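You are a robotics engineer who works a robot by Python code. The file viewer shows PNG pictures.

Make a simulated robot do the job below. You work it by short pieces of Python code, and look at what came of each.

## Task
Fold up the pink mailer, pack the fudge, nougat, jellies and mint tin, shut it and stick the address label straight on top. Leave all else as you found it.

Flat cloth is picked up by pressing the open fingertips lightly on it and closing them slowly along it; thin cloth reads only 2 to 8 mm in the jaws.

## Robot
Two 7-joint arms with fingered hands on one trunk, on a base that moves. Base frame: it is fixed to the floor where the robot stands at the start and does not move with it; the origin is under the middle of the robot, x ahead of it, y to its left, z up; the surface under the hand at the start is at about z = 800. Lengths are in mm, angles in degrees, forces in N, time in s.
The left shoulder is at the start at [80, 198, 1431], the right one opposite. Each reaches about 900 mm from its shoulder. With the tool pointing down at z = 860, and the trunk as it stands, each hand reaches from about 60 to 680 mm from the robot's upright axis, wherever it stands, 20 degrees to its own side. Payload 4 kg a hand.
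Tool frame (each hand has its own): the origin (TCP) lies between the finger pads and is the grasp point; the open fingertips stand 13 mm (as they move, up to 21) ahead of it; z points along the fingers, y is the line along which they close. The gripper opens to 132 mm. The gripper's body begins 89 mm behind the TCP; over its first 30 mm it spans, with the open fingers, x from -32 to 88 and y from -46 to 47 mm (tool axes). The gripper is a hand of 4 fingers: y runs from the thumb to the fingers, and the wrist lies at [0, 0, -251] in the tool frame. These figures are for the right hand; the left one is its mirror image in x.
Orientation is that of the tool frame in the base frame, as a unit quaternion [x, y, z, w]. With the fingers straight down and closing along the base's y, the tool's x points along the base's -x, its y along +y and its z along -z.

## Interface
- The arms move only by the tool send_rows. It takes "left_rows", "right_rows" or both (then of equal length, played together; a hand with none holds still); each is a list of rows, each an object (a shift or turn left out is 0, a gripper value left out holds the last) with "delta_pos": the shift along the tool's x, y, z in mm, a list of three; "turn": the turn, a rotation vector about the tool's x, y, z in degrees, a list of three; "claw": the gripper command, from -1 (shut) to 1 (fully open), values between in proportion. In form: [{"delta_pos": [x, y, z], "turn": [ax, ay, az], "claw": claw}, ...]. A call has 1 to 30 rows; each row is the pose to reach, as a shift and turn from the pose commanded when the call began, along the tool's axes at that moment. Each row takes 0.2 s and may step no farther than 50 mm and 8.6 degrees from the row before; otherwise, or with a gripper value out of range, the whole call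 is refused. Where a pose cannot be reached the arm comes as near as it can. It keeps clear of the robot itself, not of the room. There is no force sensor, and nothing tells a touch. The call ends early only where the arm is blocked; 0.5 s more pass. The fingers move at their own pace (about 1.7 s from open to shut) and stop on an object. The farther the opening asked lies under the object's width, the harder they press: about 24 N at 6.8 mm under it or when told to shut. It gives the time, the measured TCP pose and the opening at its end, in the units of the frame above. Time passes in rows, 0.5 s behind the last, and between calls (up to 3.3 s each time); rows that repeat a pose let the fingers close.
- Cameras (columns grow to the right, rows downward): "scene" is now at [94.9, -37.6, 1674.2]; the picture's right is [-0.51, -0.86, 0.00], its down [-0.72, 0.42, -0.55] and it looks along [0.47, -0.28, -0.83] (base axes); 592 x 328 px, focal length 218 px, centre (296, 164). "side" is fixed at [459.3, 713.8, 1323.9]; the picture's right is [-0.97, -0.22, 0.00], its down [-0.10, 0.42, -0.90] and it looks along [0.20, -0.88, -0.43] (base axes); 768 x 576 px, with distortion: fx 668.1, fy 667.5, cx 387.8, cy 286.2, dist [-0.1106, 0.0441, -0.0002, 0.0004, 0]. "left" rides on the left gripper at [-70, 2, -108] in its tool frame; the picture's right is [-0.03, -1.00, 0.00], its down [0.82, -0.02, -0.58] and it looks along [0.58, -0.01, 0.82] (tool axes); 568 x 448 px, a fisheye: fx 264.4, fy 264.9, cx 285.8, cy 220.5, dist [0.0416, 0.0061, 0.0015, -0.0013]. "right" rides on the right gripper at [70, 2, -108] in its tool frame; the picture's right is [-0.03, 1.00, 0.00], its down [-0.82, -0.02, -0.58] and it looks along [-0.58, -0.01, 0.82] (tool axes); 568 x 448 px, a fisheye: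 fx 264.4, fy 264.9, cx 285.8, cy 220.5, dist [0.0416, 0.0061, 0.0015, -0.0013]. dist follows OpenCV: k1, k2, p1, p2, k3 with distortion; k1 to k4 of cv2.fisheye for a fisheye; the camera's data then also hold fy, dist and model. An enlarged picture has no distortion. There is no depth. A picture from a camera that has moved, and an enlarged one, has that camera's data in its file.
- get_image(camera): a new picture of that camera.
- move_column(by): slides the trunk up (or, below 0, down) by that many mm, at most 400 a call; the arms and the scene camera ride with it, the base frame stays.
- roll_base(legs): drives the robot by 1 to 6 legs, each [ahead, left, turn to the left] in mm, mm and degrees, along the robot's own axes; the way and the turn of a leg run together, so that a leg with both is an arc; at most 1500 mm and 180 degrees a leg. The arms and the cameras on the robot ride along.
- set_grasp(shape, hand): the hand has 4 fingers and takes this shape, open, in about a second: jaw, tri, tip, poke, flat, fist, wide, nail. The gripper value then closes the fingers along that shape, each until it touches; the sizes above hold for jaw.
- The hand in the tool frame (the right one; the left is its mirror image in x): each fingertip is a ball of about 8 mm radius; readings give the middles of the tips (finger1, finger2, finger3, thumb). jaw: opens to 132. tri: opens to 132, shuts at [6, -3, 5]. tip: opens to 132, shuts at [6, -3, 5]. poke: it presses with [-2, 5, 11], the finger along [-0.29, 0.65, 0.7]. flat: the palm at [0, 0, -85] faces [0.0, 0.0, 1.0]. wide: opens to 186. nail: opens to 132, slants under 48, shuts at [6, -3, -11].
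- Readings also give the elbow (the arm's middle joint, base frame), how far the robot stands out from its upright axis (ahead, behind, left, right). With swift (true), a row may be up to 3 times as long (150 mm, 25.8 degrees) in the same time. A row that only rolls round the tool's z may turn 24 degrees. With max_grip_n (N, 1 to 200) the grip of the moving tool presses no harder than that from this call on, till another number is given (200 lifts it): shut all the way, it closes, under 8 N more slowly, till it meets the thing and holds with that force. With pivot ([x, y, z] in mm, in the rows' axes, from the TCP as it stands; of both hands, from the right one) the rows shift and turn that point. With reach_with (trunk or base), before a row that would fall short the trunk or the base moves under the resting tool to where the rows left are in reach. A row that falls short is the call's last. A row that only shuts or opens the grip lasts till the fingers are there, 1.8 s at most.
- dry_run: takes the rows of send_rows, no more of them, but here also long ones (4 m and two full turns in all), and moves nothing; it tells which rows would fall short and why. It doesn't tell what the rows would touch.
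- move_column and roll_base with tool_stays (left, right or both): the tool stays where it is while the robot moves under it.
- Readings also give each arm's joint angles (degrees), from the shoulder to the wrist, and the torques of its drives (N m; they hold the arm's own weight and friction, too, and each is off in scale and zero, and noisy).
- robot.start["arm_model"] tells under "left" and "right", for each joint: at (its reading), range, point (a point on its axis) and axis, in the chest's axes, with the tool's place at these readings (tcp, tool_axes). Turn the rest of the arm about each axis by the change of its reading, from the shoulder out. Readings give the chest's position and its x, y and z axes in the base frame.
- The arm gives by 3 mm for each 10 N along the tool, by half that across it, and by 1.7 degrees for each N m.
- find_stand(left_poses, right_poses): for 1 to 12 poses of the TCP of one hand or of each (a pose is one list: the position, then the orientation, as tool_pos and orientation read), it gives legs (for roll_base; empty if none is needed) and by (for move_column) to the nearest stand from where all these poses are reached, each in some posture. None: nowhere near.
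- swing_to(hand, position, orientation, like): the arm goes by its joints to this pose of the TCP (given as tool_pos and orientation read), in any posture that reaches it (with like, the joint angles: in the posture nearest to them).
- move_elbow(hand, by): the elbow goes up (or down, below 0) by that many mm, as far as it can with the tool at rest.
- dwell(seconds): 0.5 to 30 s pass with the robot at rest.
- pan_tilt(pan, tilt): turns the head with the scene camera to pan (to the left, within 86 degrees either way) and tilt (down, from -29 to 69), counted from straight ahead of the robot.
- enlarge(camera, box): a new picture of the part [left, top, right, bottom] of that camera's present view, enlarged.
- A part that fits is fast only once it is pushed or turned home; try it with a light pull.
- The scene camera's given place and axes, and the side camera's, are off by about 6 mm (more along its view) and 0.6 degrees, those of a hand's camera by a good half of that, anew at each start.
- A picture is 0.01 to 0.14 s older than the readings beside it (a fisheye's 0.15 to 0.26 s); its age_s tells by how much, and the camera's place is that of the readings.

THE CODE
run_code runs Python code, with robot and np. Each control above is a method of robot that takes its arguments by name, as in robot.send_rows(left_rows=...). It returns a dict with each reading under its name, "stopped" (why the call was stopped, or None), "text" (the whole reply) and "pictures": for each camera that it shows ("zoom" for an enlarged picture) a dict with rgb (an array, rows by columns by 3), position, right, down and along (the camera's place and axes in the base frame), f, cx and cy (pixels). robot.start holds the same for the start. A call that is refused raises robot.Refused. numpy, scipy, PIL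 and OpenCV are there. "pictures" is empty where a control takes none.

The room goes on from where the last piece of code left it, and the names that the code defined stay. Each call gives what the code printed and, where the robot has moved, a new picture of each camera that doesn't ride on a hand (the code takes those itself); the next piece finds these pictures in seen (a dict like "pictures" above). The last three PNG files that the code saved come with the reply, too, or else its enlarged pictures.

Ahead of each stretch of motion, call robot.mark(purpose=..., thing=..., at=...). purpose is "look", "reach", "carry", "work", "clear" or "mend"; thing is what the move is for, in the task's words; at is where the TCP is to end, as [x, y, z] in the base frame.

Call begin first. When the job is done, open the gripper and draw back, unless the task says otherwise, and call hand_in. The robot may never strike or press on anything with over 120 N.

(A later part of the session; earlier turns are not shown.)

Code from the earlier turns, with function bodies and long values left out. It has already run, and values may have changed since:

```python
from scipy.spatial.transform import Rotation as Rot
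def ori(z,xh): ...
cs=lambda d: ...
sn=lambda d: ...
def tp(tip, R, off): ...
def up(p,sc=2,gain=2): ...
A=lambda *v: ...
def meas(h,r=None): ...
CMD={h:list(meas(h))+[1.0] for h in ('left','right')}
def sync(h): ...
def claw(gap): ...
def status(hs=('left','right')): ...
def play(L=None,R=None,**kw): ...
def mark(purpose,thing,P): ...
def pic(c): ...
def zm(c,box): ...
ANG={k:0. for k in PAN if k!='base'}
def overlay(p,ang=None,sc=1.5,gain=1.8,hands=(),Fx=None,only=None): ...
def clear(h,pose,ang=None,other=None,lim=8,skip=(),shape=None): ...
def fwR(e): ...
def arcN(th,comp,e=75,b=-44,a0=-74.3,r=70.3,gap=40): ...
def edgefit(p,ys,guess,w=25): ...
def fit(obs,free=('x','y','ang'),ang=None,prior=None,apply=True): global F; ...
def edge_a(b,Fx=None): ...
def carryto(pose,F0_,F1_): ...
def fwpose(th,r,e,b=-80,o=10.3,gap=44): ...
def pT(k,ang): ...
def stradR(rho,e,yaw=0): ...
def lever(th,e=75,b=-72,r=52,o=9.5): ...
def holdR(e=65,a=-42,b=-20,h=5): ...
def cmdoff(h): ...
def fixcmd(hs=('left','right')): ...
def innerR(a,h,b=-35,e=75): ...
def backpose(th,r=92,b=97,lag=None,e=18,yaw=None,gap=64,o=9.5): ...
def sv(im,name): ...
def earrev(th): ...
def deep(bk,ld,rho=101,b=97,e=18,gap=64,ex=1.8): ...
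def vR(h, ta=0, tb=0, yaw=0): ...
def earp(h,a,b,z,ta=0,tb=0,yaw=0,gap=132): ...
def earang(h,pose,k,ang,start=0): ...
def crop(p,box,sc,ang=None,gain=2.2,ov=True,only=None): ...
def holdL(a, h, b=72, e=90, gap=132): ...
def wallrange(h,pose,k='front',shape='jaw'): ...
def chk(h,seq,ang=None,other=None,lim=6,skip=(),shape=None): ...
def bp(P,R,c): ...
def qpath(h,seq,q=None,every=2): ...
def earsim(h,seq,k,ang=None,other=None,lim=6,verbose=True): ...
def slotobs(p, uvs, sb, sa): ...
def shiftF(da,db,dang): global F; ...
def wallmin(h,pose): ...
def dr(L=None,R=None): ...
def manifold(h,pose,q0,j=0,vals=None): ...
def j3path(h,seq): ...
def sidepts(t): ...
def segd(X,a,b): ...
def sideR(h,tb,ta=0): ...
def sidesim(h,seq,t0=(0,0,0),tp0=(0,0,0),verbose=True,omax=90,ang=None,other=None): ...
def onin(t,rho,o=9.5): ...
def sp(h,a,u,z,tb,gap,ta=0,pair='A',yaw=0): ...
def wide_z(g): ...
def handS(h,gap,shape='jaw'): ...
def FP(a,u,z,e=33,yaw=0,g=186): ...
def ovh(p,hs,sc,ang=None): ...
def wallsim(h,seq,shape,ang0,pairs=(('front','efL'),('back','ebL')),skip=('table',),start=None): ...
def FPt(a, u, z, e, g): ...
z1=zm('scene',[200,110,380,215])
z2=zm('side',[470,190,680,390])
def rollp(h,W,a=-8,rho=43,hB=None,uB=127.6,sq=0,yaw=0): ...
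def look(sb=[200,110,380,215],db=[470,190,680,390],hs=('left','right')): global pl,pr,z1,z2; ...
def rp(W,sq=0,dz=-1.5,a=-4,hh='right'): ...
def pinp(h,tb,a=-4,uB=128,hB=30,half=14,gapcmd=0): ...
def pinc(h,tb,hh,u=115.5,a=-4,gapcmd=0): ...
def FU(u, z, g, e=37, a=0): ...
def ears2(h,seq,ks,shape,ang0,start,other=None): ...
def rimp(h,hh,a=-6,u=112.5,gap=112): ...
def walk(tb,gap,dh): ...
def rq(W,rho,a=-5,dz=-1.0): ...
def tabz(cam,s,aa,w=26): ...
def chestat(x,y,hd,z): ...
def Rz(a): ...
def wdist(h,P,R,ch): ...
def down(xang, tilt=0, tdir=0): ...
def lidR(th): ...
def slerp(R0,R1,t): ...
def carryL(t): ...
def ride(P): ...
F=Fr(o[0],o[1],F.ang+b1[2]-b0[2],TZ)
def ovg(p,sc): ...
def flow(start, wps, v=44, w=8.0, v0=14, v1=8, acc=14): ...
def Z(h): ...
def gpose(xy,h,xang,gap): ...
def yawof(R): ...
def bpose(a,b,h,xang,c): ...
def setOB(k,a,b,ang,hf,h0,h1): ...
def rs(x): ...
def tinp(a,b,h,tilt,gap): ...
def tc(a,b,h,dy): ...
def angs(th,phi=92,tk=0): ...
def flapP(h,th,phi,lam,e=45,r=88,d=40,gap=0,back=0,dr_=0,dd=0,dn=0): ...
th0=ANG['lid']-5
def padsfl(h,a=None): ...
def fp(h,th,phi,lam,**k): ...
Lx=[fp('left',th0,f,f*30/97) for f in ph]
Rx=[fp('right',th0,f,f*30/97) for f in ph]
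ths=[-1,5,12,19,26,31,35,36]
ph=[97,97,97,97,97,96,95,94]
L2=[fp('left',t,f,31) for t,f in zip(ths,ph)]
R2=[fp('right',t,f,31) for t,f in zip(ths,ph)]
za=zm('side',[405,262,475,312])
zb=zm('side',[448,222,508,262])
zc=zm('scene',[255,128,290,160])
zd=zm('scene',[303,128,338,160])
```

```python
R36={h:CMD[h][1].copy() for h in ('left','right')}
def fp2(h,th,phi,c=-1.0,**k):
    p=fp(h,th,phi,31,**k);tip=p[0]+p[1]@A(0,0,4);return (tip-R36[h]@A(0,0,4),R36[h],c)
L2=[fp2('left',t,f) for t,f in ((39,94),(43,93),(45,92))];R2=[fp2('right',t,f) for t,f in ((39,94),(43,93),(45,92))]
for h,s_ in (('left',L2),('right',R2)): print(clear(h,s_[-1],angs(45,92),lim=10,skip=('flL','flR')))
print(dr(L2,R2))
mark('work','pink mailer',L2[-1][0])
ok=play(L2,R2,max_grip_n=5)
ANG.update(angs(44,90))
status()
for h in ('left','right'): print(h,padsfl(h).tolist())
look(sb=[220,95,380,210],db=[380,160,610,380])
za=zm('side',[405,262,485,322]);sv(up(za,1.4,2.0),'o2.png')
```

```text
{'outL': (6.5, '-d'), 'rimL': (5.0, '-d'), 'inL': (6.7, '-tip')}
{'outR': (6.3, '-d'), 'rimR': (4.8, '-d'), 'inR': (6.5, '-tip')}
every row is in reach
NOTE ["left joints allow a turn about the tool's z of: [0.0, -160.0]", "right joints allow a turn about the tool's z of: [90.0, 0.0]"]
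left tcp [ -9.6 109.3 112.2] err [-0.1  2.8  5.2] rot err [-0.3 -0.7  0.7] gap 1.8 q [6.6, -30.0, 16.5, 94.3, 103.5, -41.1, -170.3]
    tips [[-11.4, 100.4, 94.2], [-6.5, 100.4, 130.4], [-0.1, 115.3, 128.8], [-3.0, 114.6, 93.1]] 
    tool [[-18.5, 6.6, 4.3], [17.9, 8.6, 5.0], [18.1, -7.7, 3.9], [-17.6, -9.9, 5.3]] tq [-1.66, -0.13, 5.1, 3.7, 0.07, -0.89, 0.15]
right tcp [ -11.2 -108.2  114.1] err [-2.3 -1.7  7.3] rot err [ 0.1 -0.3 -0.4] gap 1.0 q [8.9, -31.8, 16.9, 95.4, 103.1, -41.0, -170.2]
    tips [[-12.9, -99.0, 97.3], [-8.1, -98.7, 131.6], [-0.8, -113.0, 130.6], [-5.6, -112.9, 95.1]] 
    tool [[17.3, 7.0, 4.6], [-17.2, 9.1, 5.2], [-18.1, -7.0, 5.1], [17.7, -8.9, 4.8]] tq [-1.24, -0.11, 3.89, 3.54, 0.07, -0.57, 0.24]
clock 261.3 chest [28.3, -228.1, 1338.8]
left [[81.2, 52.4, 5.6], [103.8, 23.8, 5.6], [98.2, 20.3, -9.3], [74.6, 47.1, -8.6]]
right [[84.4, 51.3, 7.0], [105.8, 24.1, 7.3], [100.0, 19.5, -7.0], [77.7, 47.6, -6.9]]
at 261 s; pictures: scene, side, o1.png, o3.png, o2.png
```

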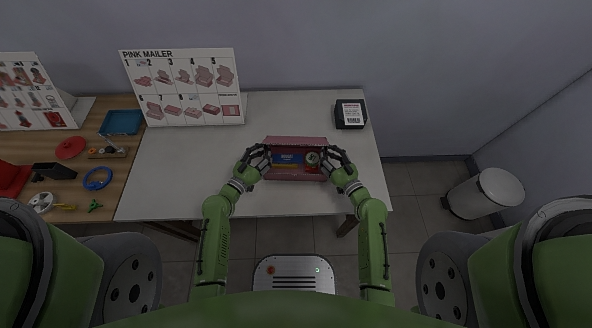

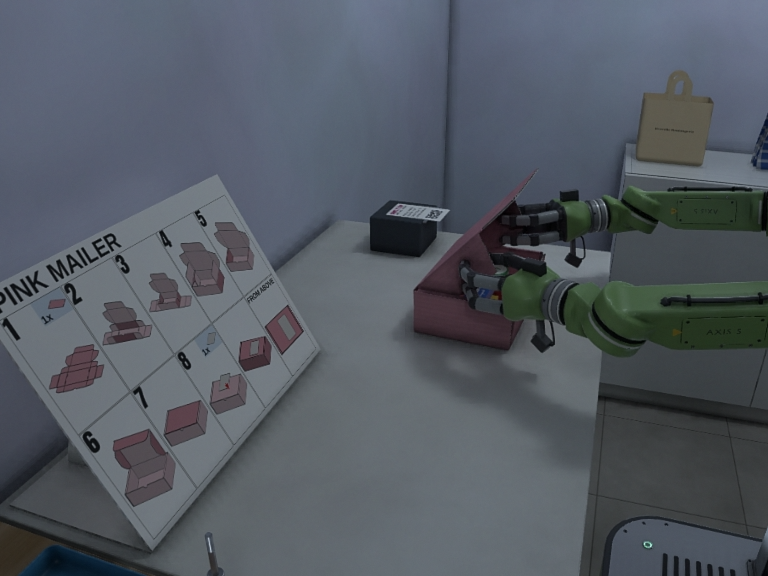

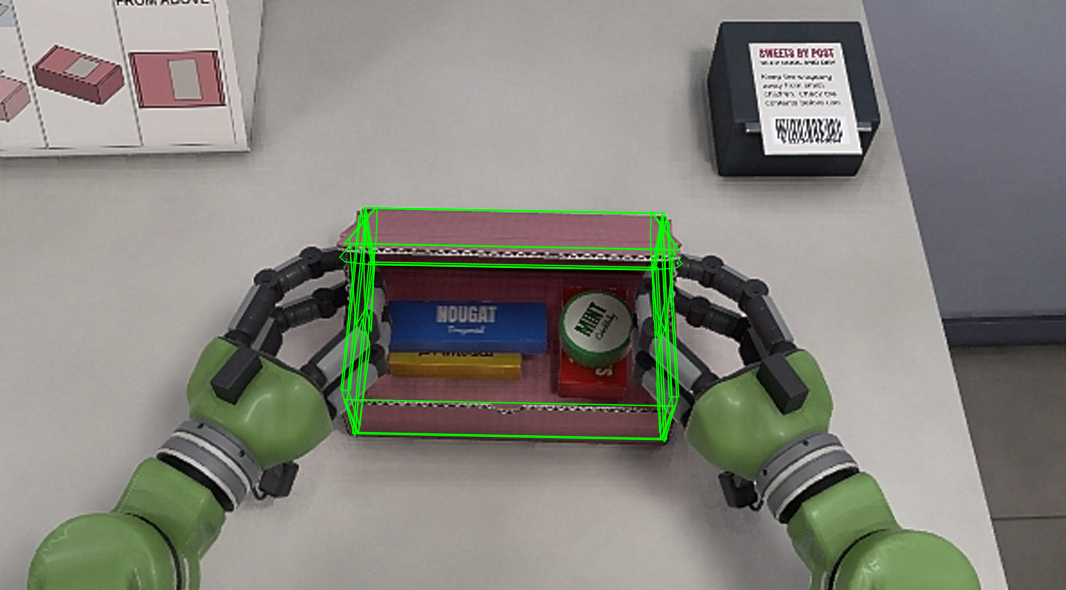

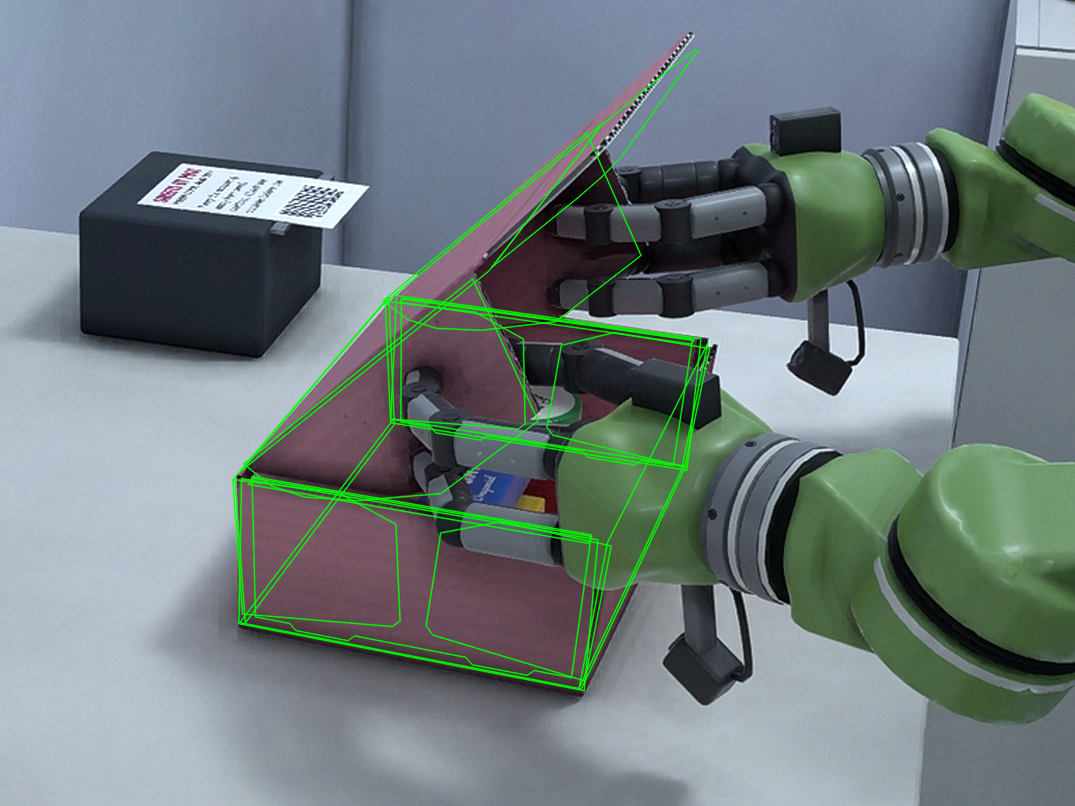

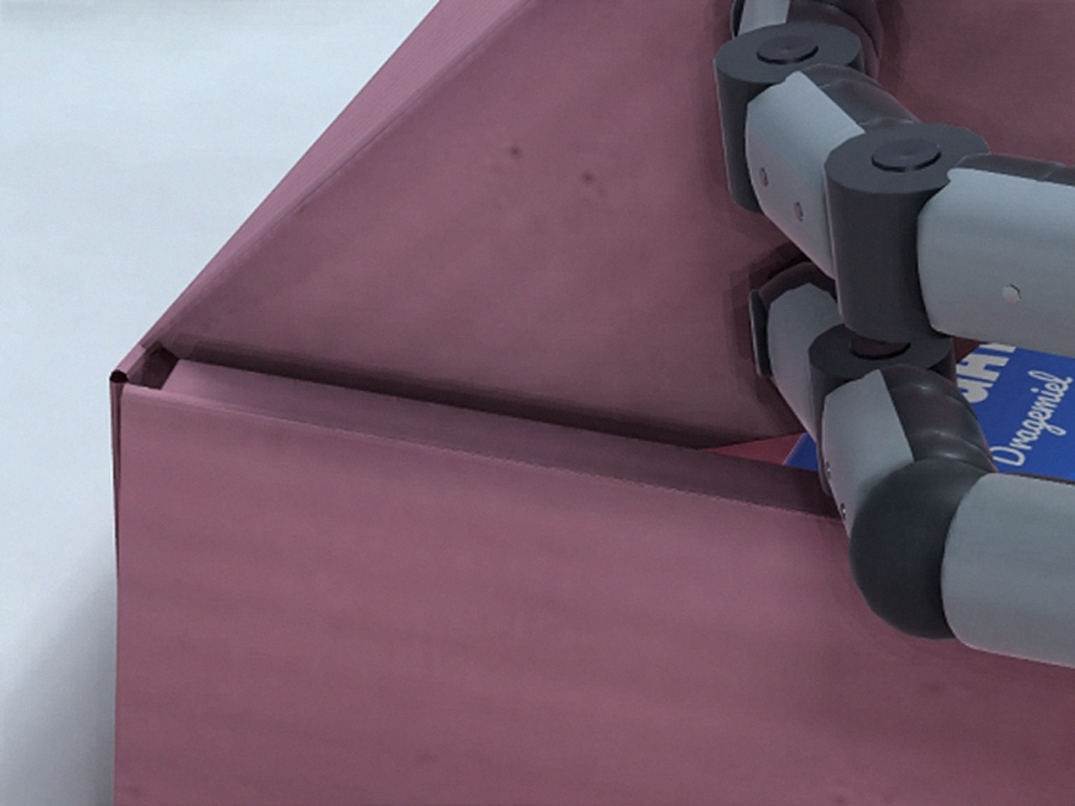

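```python
obs=[(z2,A(692,32)/1.4,'tuck',(362,-83),1.5),(z2,A(601,150)/1.4,'tuck',(362,83),1.5),(z2,A(477,273)/1.4,'lid',(297.5,106.5),1.5),(z2,A(240,628)/1.4,'outL',(77.5,118),3),(z2,A(583,695)/1.4,'outL',(-77.5,118),3),(z2,A(716,345)/1.4,'front',(-147,-115),3),(z1,A(340,245)/1.8,'lid',(297.5,106.5),1.5),(z1,A(682,247)/1.8,'lid',(297.5,-106.5),1.5)]
Fx,a_=fit(obs[:6],free=('x','y','ang','lid','tuck'),apply=False);print(F.l(Fx.o),Fx.ang-F.ang)
pm=meas('right')+(claw(6),)
for tk in (50,60,70,80): print(tk,clear('right',pm,angs(44,90,tk),lim=25,skip=('flR','lid','outR','rimR','inR','efR','ebR')))
def lidpt(th,r,off=9.5):
    Rk,tk=pT('lid',angs(th));return Rk@A(147.5+r,0,1.5-off)+tk
def tuckpt(th,phi,rho,off=9.5):
    Rk,tk=pT('tuck',angs(th,90,phi));return Rk@A(297.5+rho,0,1.5-off)+tk
def AP(Apt,pitch,gap,b=0): # near pair at Apt; pitch>0: wrist toward the robot
    R=Rot.from_euler('y',-pitch,degrees=True).as_matrix()@ori([0,0,-1],[0,-1,0])
    return tp(Apt+A(0,b,0),R,[0,gap/2+8,5])+(claw(gap),)
def ABP(Apt,Bpt,b=0):
    d=Bpt-Apt;return AP(Apt,np.degrees(np.arctan2(d[2],d[0])),np.linalg.norm(d)-16,b)
for th,phi in [(43,0),(43,30),(43,65),(43,100),(55,100),(69,100)]:
    Apt=tuckpt(th,phi,53-.13*phi);Bpt=lidpt(th,82);d=Bpt-Apt;print(th,phi,Apt.round(1),Bpt.round(1),round(np.degrees(np.arctan2(d[2],d[0])),1),round(np.linalg.norm(d)-16,1),'tip',tuckpt(th,phi,64.5,1.5).round(1))
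```

```text
{'x': 536.4, 'y': -303.3, 'ang': -9.6, 'lid': 48.6, 'tuck': -5.0} resid mm [3.3 3.6 3.2 2.2 1.5 1.3]
[-0.954691    1.88001541  0.        ] -0.6555553273392505
50 {'tuck': (22.9, '+p')}
60 {'tuck': (13.0, '+p')}
70 {'tuck': (3.9, '+p')}
80 {'tuck': (-5.5, '+p')}
43 0 [-48.8   0.  227.2] [ 33.7   0.  138.7] -47.0 105.0 tip [-62.5   0.  230.1]
43 30 [-63.8   0.  205.4] [ 33.7   0.  138.7] -34.4 102.1 tip [-80.9   0.  202.2]
43 65 [-64.9   0.  177.2] [ 33.7   0.  138.7] -21.3 89.9 tip [-81.4   0.  163.4]
43 100 [-51.3   0.  155.7] [ 33.7   0.  138.7] -11.3 70.7 tip [-59.6   0.  131.3]
55 100 [-65.7   0.  126. ] [ 21.   0. 127.] 0.7 70.7 tip [-68.8   0.  100.4]
69 100 [-74.3   0.   88.5] [  9.5   0.  110.5] 14.7 70.7 tip [-71.1   0.   63. ]
at 261 s; pictures: none, as the robot has not moved
```

```python
ANG.update(angs(43.5,89,-3));shiftF(-1,0.7,-0.2)
fixcmd()
Pm,Rm=meas('left');Rc=CMD['left'][1];Pc=CMD['left'][0]
P0=Pc+Z(2.5)
Lo=[(P0,Rc,claw(18))]
gp=72
hovT=AP(tuckpt(43.5,-3,53,34),0,gp);conT=AP(tuckpt(43.5,-3,53,10),0,gp)
Lx=flow(Lo[-1],[(P0+F.R@A(-24,1,10),slerp(Rc,hovT[1],.02),claw(19)),(P0+F.R@A(-52,6,24),slerp(Rc,hovT[1],.08),claw(22)),(F.w(A(-90,150,205)),slerp(Rc,hovT[1],.42),claw(44)),(F.w(A(-45,110,285)),slerp(Rc,hovT[1],.8),claw(64)),(hovT[0]+F.R@A(0,14,22),slerp(Rc,hovT[1],.98),claw(gp)),hovT],v0=10,v1=10)
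chk('left',Lo+Lx,other=tuple(CMD['right']),lim=9)
print(len(Lx),dr(Lo+Lx));qpath('left',Lx)
for p in Lx: print(F.l(p[0]).round(),F.l(p[0]-251*p[1][:,2]).round())
```

```text
left true aim - my aim [0.7 0.1 0.1]
right true aim - my aim [-0.5  0.5  0.2]
0 [ -8. 106. 110.] {'outL': (8.3, '-tip'), 'rimL': (6.8, '-tip'), 'inL': (9.0, '-tip'), 'flL': (1.3, '-tip')}
1 [-24. 106. 116.] {'flL': (2.1, '-tip')}
2 [-52. 109. 128.] {'flL': (6.3, '-tip')}
16 left hand would fall short: row 3, 4, 5, 6, 13 (row 3: the arm would meet the robot's body; short by 26.0 mm and 4.0 degrees; another posture of the arm reaches the last pose; with reach_with the robot looks for a place from which the rows are in reach)
left q min [ -25.  -44.   18.   31.   70. -161. -166.] max [ 24.  12.  92. 111.  99. -44. -86.] end [ -25.   12.   72.   33.   70. -160.  -87.] worst 0.7
[-24. 106. 116.] [-242.  226.  149.]
[-52. 109. 128.] [-264.  236.  175.]
[-68. 119. 145.] [-267.  254.  216.]
[-78. 130. 161.] [-262.  271.  257.]
[-85. 141. 177.] [-253.  283.  297.]
[-89. 148. 193.] [-239.  289.  337.]
[-90. 150. 209.] [-221.  285.  375.]
[-86. 147. 229.] [-198.  273.  415.]
[-78. 141. 250.] [-171.  254.  454.]
[-67. 131. 269.] [-140.  229.  489.]
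[-54. 120. 282.] [-109.  198.  514.]
[-39. 103. 285.] [-75. 160. 527.]
[-13.  68. 282.] [-36. 105. 529.]
[  8.  32. 276.] [ -2.  51. 526.]
[ 16.   8. 264.] [ 13.  11. 515.]
[ 15.   0. 248.] [ 15.   0. 499.]
at 261 s; pictures: scene, side
```

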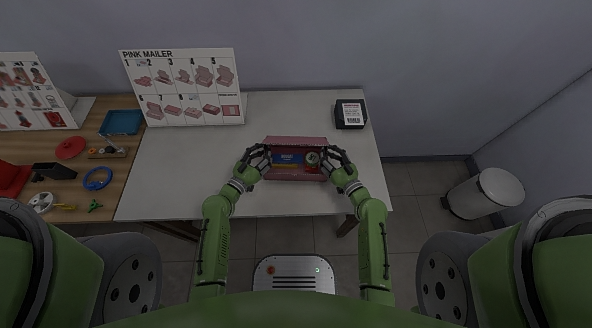

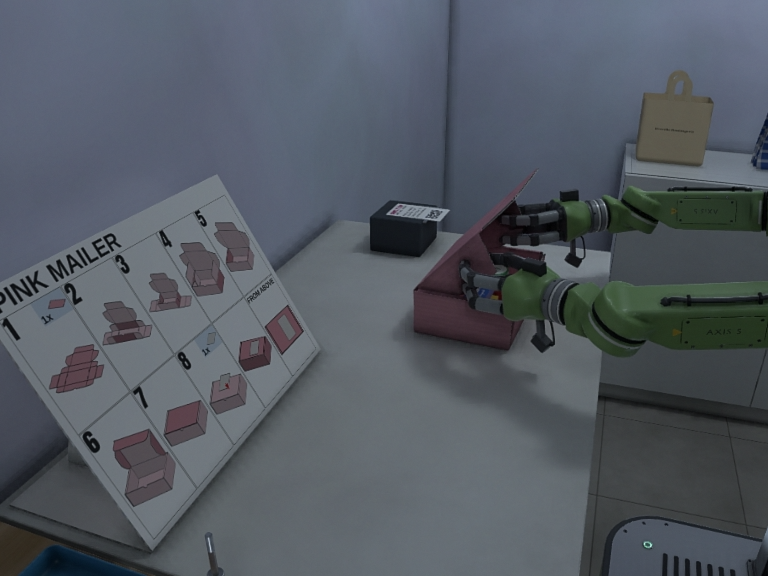

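```python
def HP(h,a,u,z,yaw,pitch,gap,roll=0):
    # hand points toward +a and inward by yaw, down by pitch; camera underneath (roll=0)
    s=1 if h=='left' else -1
    zz=A(cs(pitch)*cs(yaw),-s*cs(pitch)*sn(yaw),-sn(pitch));upv=A(sn(pitch)*cs(yaw),-s*sn(pitch)*sn(yaw),cs(pitch))
    R=ori(zz,s*upv)@Rz(s*roll)
    return F.w(A(a,s*u,z)),F.R@R,claw(gap)
Rl=F.R.T@Rc;print(np.degrees(np.arctan2(-Rl[1,2],Rl[0,2])),np.degrees(np.arcsin(-Rl[2,2])),np.degrees(Rot.from_matrix(HP('left',0,0,0,31.6,7.6,0)[1].T@Rc).as_rotvec()))
gp=64;pt0=22
hovT=AP(tuckpt(43.5,-3,53,30),pt0,gp);conT=AP(tuckpt(43.5,-3,53,10),pt0,gp)
k3=HP('left',-62,128,150,52,34,30,roll=-10)
Lx=flow(Lo[-1],[HP('left',-27,107,117,36,16,20,roll=-5),HP('left',-50,111,130,43,25,23,roll=-8),k3,(F.w(A(-66,150,215)),slerp(k3[1],hovT[1],.4),claw(46)),(F.w(A(-30,105,278)),slerp(k3[1],hovT[1],.8),claw(60)),(hovT[0]+F.R@A(0,14,16),slerp(k3[1],hovT[1],.98),claw(gp)),hovT],v0=10,v1=10)
chk('left',Lo+Lx,other=tuple(CMD['right']),lim=9)
print(len(Lx),dr(Lo+Lx));qpath('left',Lx)
for p in Lx: print(F.l(p[0]).round(),F.l(p[0]-251*p[1][:,2]).round())
```

```text
28.132577369586357 6.536771127907646 [ 3.37509936  1.26354057 -7.14330504]
0 [ -8. 106. 110.] {'outL': (8.3, '-tip'), 'rimL': (6.8, '-tip'), 'inL': (9.0, '-tip'), 'flL': (1.3, '-tip')}
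1 [-12. 106. 111.] {'rimL': (7.9, '-tip'), 'flL': (1.7, '-tip')}
2 [-19. 106. 114.] {'flL': (1.9, '-tip')}
3 [-33. 107. 120.] {'flL': (1.4, '-tip')}
4 [-49. 110. 129.] {'flL': (3.0, '-tip')}
17 every row is in reach
left q min [ -31.  -36.   19.   75.   49. -152. -163.] max [ 19.  -4.  75. 100.  97. -46. -94.] end [ -31.   -4.   61.   75.   49. -149.  -96.] worst 0.0
[-12. 106. 111.] [-227.  230.  149.]
[-19. 106. 114.] [-225.  240.  168.]
[-33. 107. 120.] [-221.  253.  198.]
[-49. 110. 129.] [-218.  265.  233.]
[-58. 120. 140.] [-204.  281.  266.]
[-62. 130. 154.] [-188.  292.  300.]
[-64. 139. 171.] [-182.  289.  334.]
[-65. 146. 189.] [-176.  283.  368.]
[-66. 150. 207.] [-170.  271.  401.]
[-65. 149. 226.] [-164.  253.  432.]
[-56. 140. 248.] [-152.  226.  464.]
[-44. 126. 268.] [-138.  191.  492.]
[-32. 108. 278.] [-124.  152.  507.]
[-16.  74. 278.] [-108.  100.  510.]
[ -2.  36. 277.] [-95.  49. 510.]
[  4.   9. 274.] [-90.  12. 506.]
[  3.   0. 260.] [-91.   0. 493.]
at 261 s; pictures: scene, side
```

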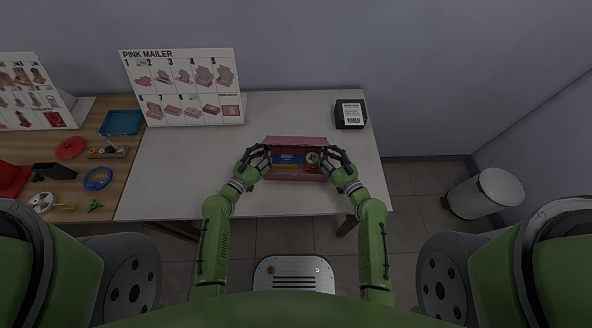

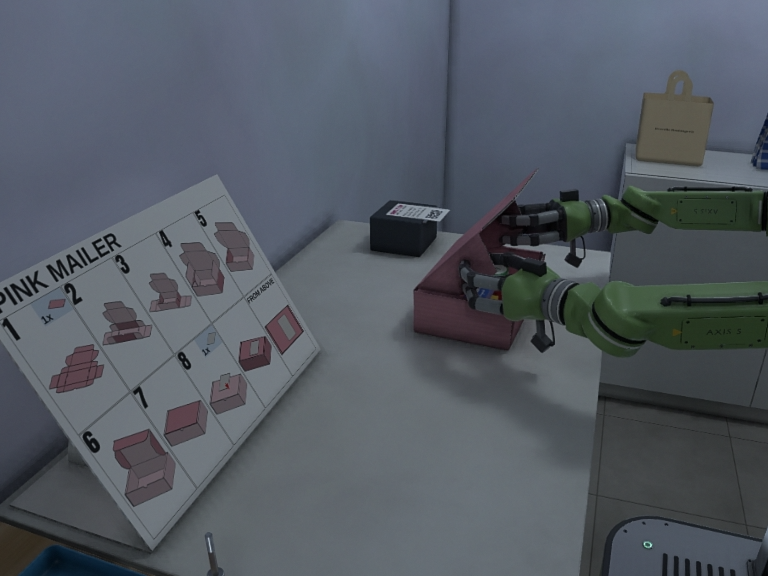

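```python
Lo=[(P0,Rc,claw(24))]
k3=HP('left',-62,128,150,52,34,32,roll=-10)
Lx=flow(Lo[-1],[HP('left',-27,106,117,36,16,26,roll=-5),HP('left',-50,110,130,43,25,28,roll=-8),k3,(F.w(A(-66,150,215)),slerp(k3[1],hovT[1],.4),claw(46)),(F.w(A(-30,105,278)),slerp(k3[1],hovT[1],.8),claw(60)),(hovT[0]+F.R@A(0,14,16),slerp(k3[1],hovT[1],.98),claw(gp)),hovT],v0=10,v1=10)
chk('left',Lo+Lx,other=tuple(CMD['right']),lim=7)
Rh=(CMD['right'][0]+Z(2.5),CMD['right'][1],-1.0)
mark('clear','pink mailer',P0)
ok=play(Lo,[Rh],max_grip_n=12)
za=zm('side',[405,262,485,322]);sv(up(za,1.4,2.0),'o1.png')
status()
```

```text
0 [ -8. 106. 110.] {'rimL': (6.6, '-tip'), 'flL': (4.0, '-tip')}
1 [-12. 106. 111.] {'flL': (4.0, '-tip')}
2 [-19. 106. 114.] {'flL': (3.8, '-tip')}
3 [-33. 106. 120.] {'flL': (2.6, '-tip')}
4 [-49. 109. 129.] {'flL': (4.0, '-tip')}
NOTE ["left joints allow a turn about the tool's z of: [0.0, -160.0]", "right joints allow a turn about the tool's z of: [80.0, 0.0]"]
left tcp [-10.1 106.6 112. ] err [-1.9  0.7  2.4] rot err [-0.3 -0.2  0.4] gap 4.1 q [6.7, -30.2, 16.9, 94.4, 102.3, -41.4, -168.8]
    tips [[-12.7, 94.8, 94.9], [-6.4, 96.2, 129.7], [1.4, 114.4, 128.1], [-1.4, 113.4, 91.8]] 
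    tool [[-17.9, 9.5, 5.0], [17.5, 9.6, 6.1], [18.1, -10.2, 4.7], [-18.2, -12.4, 6.7]] tq [-0.6, 2.05, 9.01, 5.42, 0.41, -0.35, 0.0]
right tcp [  -9.6 -108.1  113.8] err [-1.6 -1.3  4.3] rot err [-0.  -0.1 -0.5] gap 1.2 q [8.8, -32.1, 17.3, 95.7, 102.2, -40.7, -169.4]
    tips [[-11.4, -98.9, 97.0], [-6.6, -98.5, 131.2], [-0.7, -113.8, 130.0], [-4.7, -111.9, 94.6]] 
    tool [[17.3, 7.0, 4.6], [-17.2, 9.1, 5.2], [-17.6, -7.2, 3.3], [18.0, -7.8, 4.7]] tq [-1.01, -0.13, 4.21, 3.91, 0.33, -0.49, 0.25]
clock 262.0 chest [28.9, -228.7, 1338.7]
at 262 s; pictures: scene, side, o1.png
```

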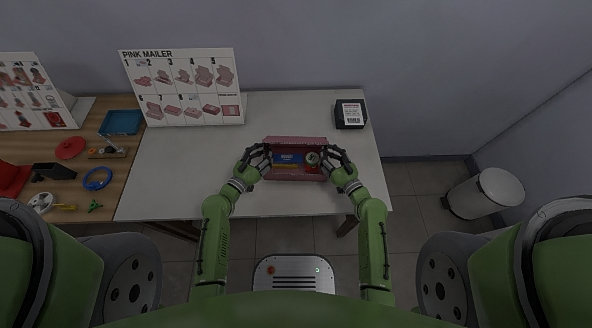

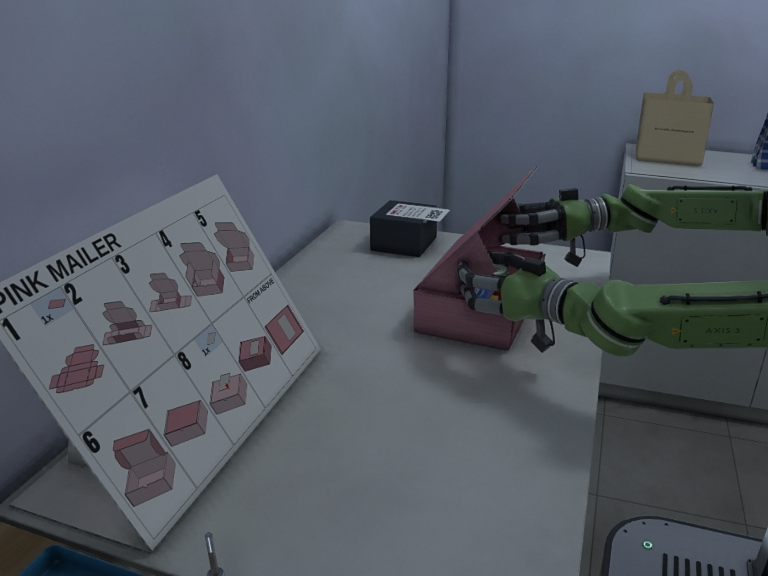

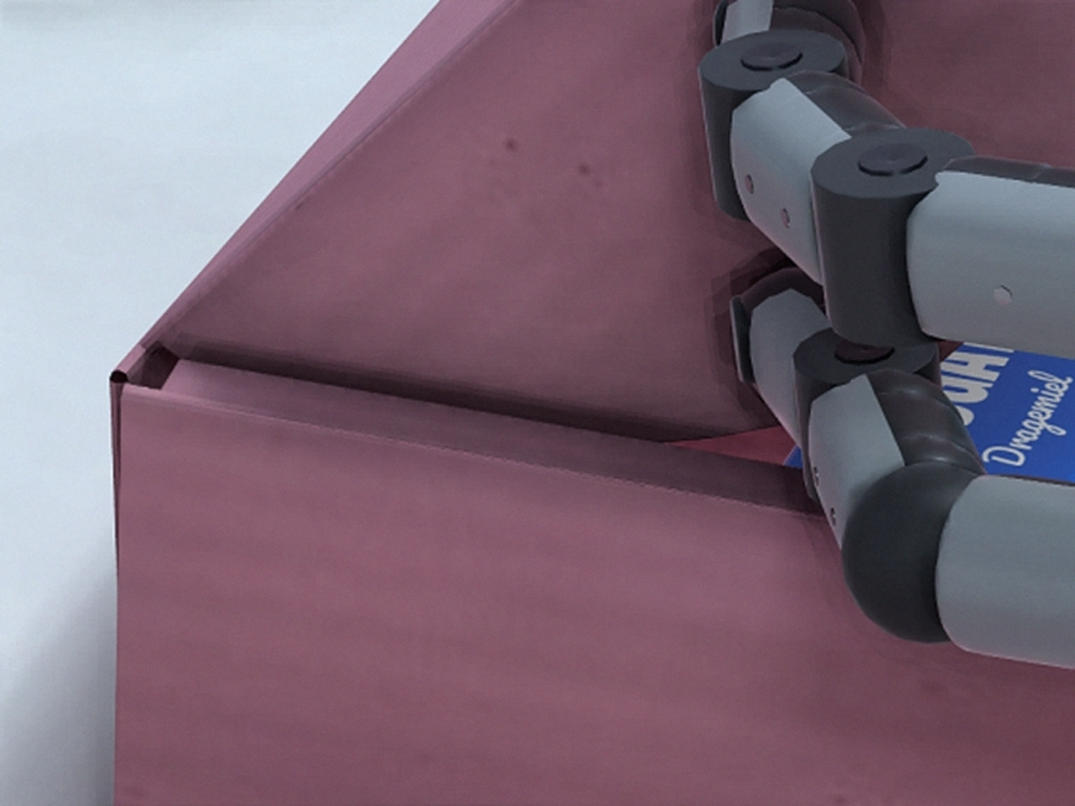

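```python
r=robot.get_image(camera='left');print([k for k in r]);print(r['text'][:600])
pl=pic('left');sv(overlay(pl,sc=1.5),'o1.png')
za=zm('side',[405,262,485,322]);sv(up(za,1.4,2.0),'o2.png')
```

```text
['stopped', 'text', 'taken', 'pictures']
taken
at 262 s; pictures: o1.png, o2.png
```

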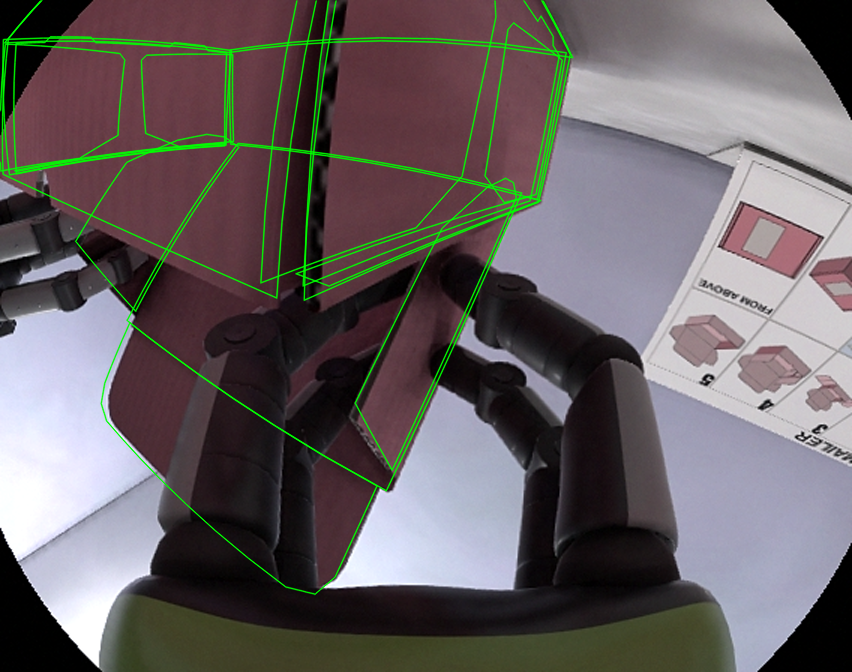

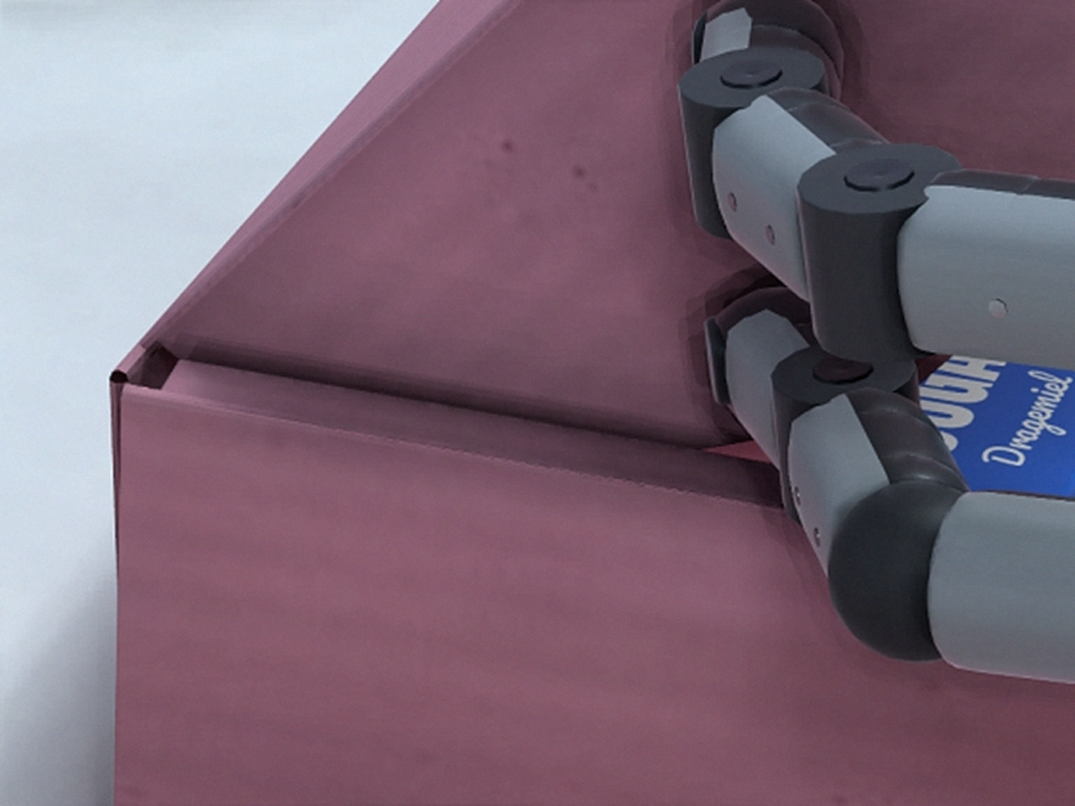

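```python
mark('reach','pink mailer',Lx[-1][0])
ok=play(L=Lx)
status()
look(sb=[220,95,380,210],db=[380,100,640,380])
```

```text
NOTE ["left joints allow a turn about the tool's z of: [80.0, -280.0]"]
left tcp [  1.3   0.8 262.3] err [-1.7  0.8  1.9] rot err [-0.1  0.2 -0. ] gap 63.8 q [-30.7, -8.6, 69.4, 70.2, 46.4, -144.7, -99.1]
    tips [[-33.9, 19.0, 241.5], [-33.4, -17.3, 242.2], [40.4, -16.7, 271.3], [40.4, 19.4, 271.5]] 
    tool [[-18.2, 40.4, 6.2], [18.1, 39.7, 5.8], [17.5, -39.6, 6.2], [-18.6, -39.7, 5.9]] tq [0.79, 10.66, 16.38, 5.04, -0.05, 0.01, 0.01]
right tcp [  -9.3 -108.2  114.1] err [-1.2 -1.4  4.6] rot err [-0.2 -0.1 -0.5] gap 0.9 q [8.7, -29.8, 12.8, 98.9, 100.8, -40.6, -167.9]
    tips [[-11.1, -99.0, 97.3], [-6.3, -98.5, 131.5], [-0.5, -112.8, 131.4], [-4.4, -112.0, 94.9]] 
    tool [[17.3, 7.0, 4.6], [-17.2, 9.1, 5.2], [-18.6, -6.1, 3.6], [18.0, -7.8, 4.7]] tq [-0.38, 0.11, 3.39, 3.14, 0.22, -0.29, 0.28]
clock 266.9 chest [29.7, -229.8, 1338.3]
at 267 s; pictures: scene, side, o1.png, o2.png, o3.png
```

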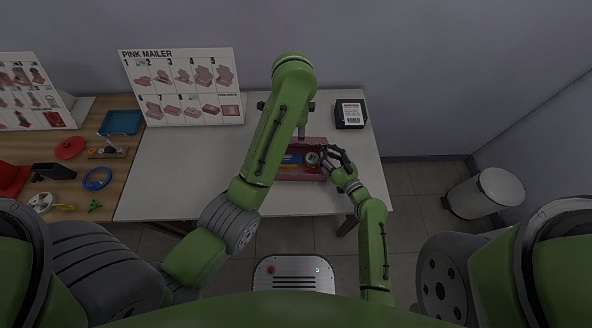

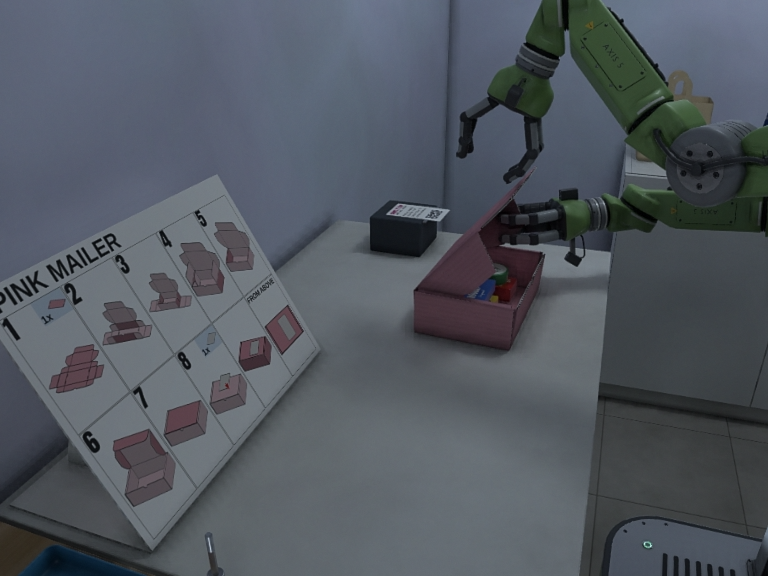

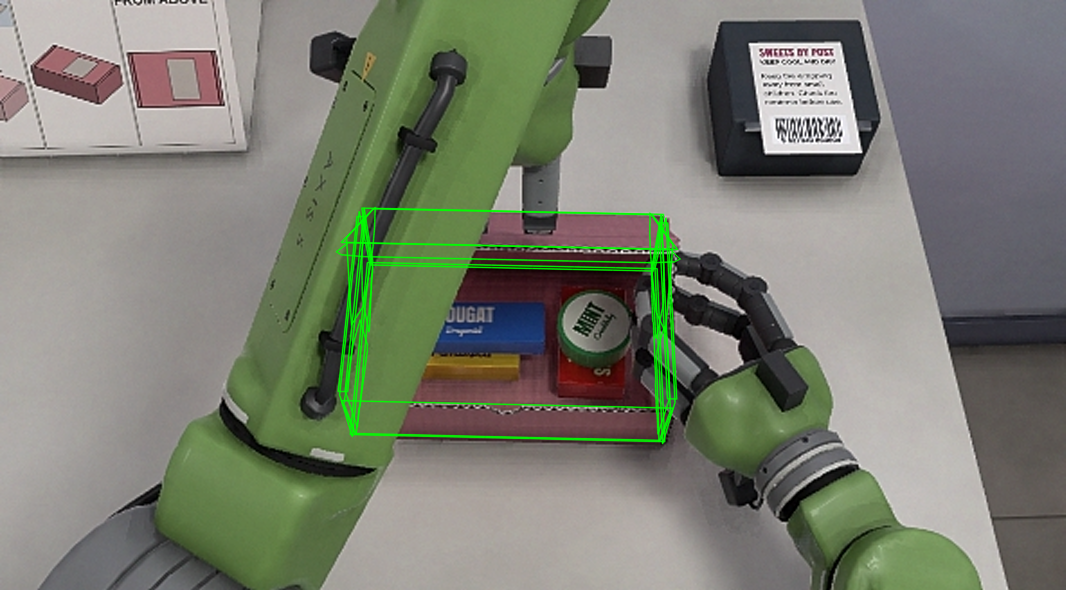

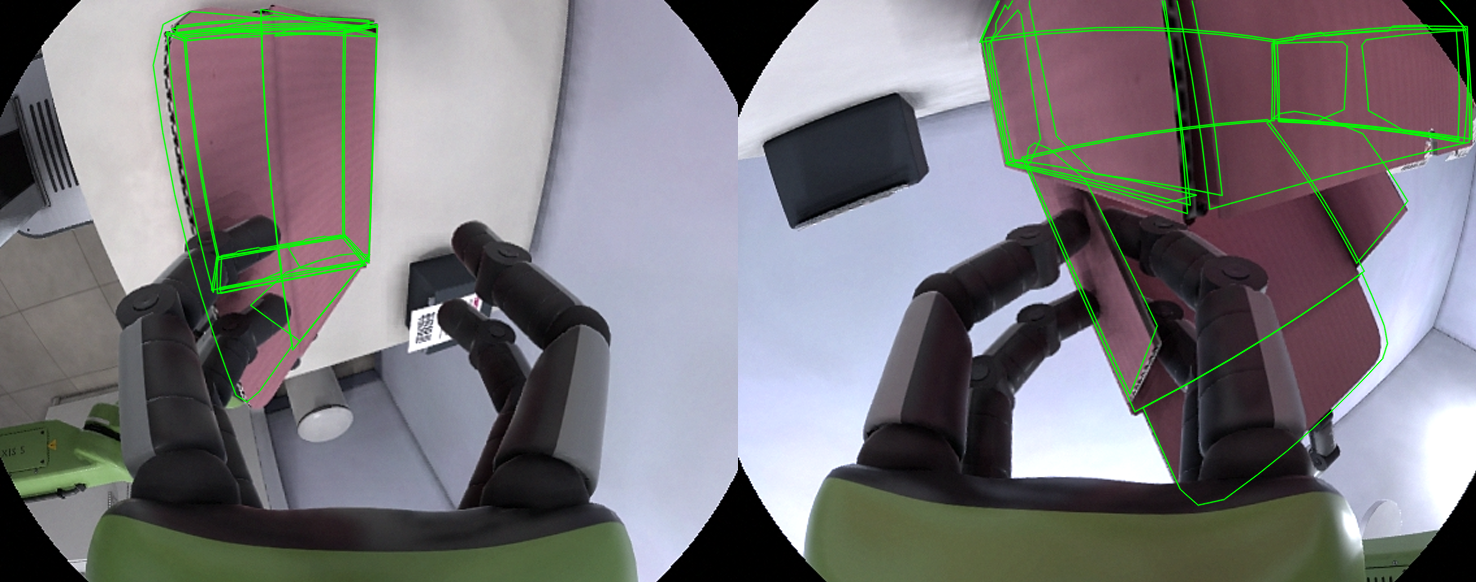

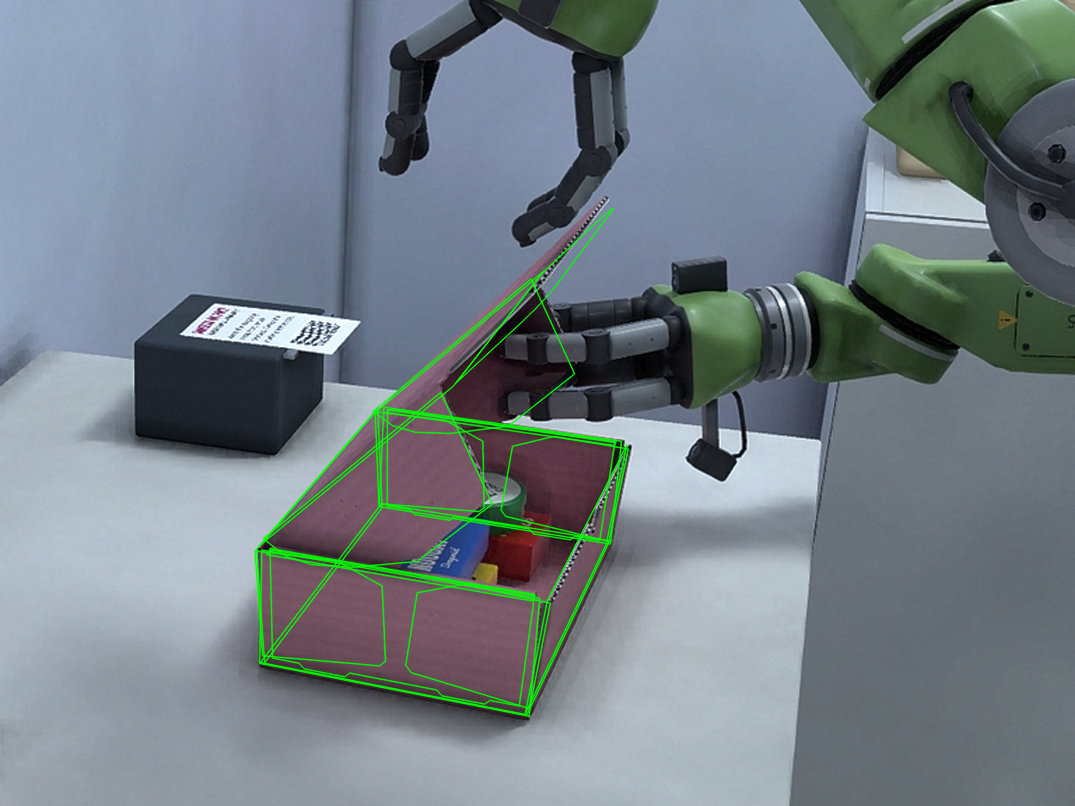

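```python
shiftF(0,-0.7,0);ANG.update(angs(42,89,-3))
def rho(phi): return 52-0.125*phi
ph=[-3,6,17,29,40,50,57]
Lx=[AP(tuckpt(42,-3,52,19),21,gp)]+[AP(tuckpt(42,f,rho(f)),np.interp(f,[-3,57],[20,9]),gp) for f in ph]
for p,f in zip(Lx[1:],ph): print(f,F.l(p[0]).round(),clear('left',p,angs(42,89,f),other=meas('right')+(claw(2),),lim=4))
print(dr(Lx))
mark('work','pink mailer',Lx[-1][0])
ok=play(L=Lx,max_grip_n=200)
ANG.update(angs(42,89,57))
status()
look(sb=[220,95,380,210],db=[380,130,640,380])
```

```text
-3 [ -7.  -0. 249.] {'tuck': (0.0, '+tip')}
6 [-13.  -0. 242.] {'tuck': (0.0, '+tip')}
17 [-19.   0. 234.] {'tuck': (-0.0, '+tip')}
29 [-23.   0. 223.] {'tuck': (-0.0, '+tip')}
40 [-25.   0. 213.] {'tuck': (-0.0, '+tip')}
50 [-25.   0. 204.] {'tuck': (-0.0, '+tip')}
57 [-25.   0. 197.] {'tuck': (0.0, '+tip')}
every row is in reach
NOTE ["left joints allow a turn about the tool's z of: [90.0, -280.0]"]
left tcp [-23.6   1.6 203.6] err [1.2 1.6 6.3] rot err [-0.6  0.7 -0.1] gap 63.1 q [-28.4, -9.0, 71.8, 57.8, 56.7, -148.2, -94.3]
    tips [[-62.2, 19.3, 192.5], [-60.2, -17.3, 194.1], [16.5, -16.0, 203.4], [16.6, 20.1, 203.3]] 
    tool [[-17.8, 39.8, 5.2], [18.8, 37.6, 4.3], [17.5, -39.6, 6.2], [-18.6, -39.7, 5.9]] tq [-1.07, 4.55, 9.51, 2.03, 0.1, -0.36, -0.05]
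right tcp [  -8.  -107.1  109.4] err [ 0.  -0.9 -0.1] rot err [-0.4 -0.3 -0.2] gap 0.2 q [8.6, -29.1, 12.0, 98.1, 102.4, -41.1, -169.9]
    tips [[-9.5, -100.0, 91.6], [-6.5, -98.0, 127.3], [0.6, -110.0, 126.3], [-0.3, -112.2, 89.4]] 
    tool [[18.1, 5.0, 4.1], [-17.5, 9.2, 3.6], [-18.1, -4.8, 4.3], [18.4, -10.2, 6.6]] tq [1.08, 7.56, 9.04, 8.99, 3.54, 0.75, 0.5]
clock 269.0 chest [32.1, -228.9, 1338.8]
at 269 s; pictures: scene, side, o1.png, o2.png, o3.png
```

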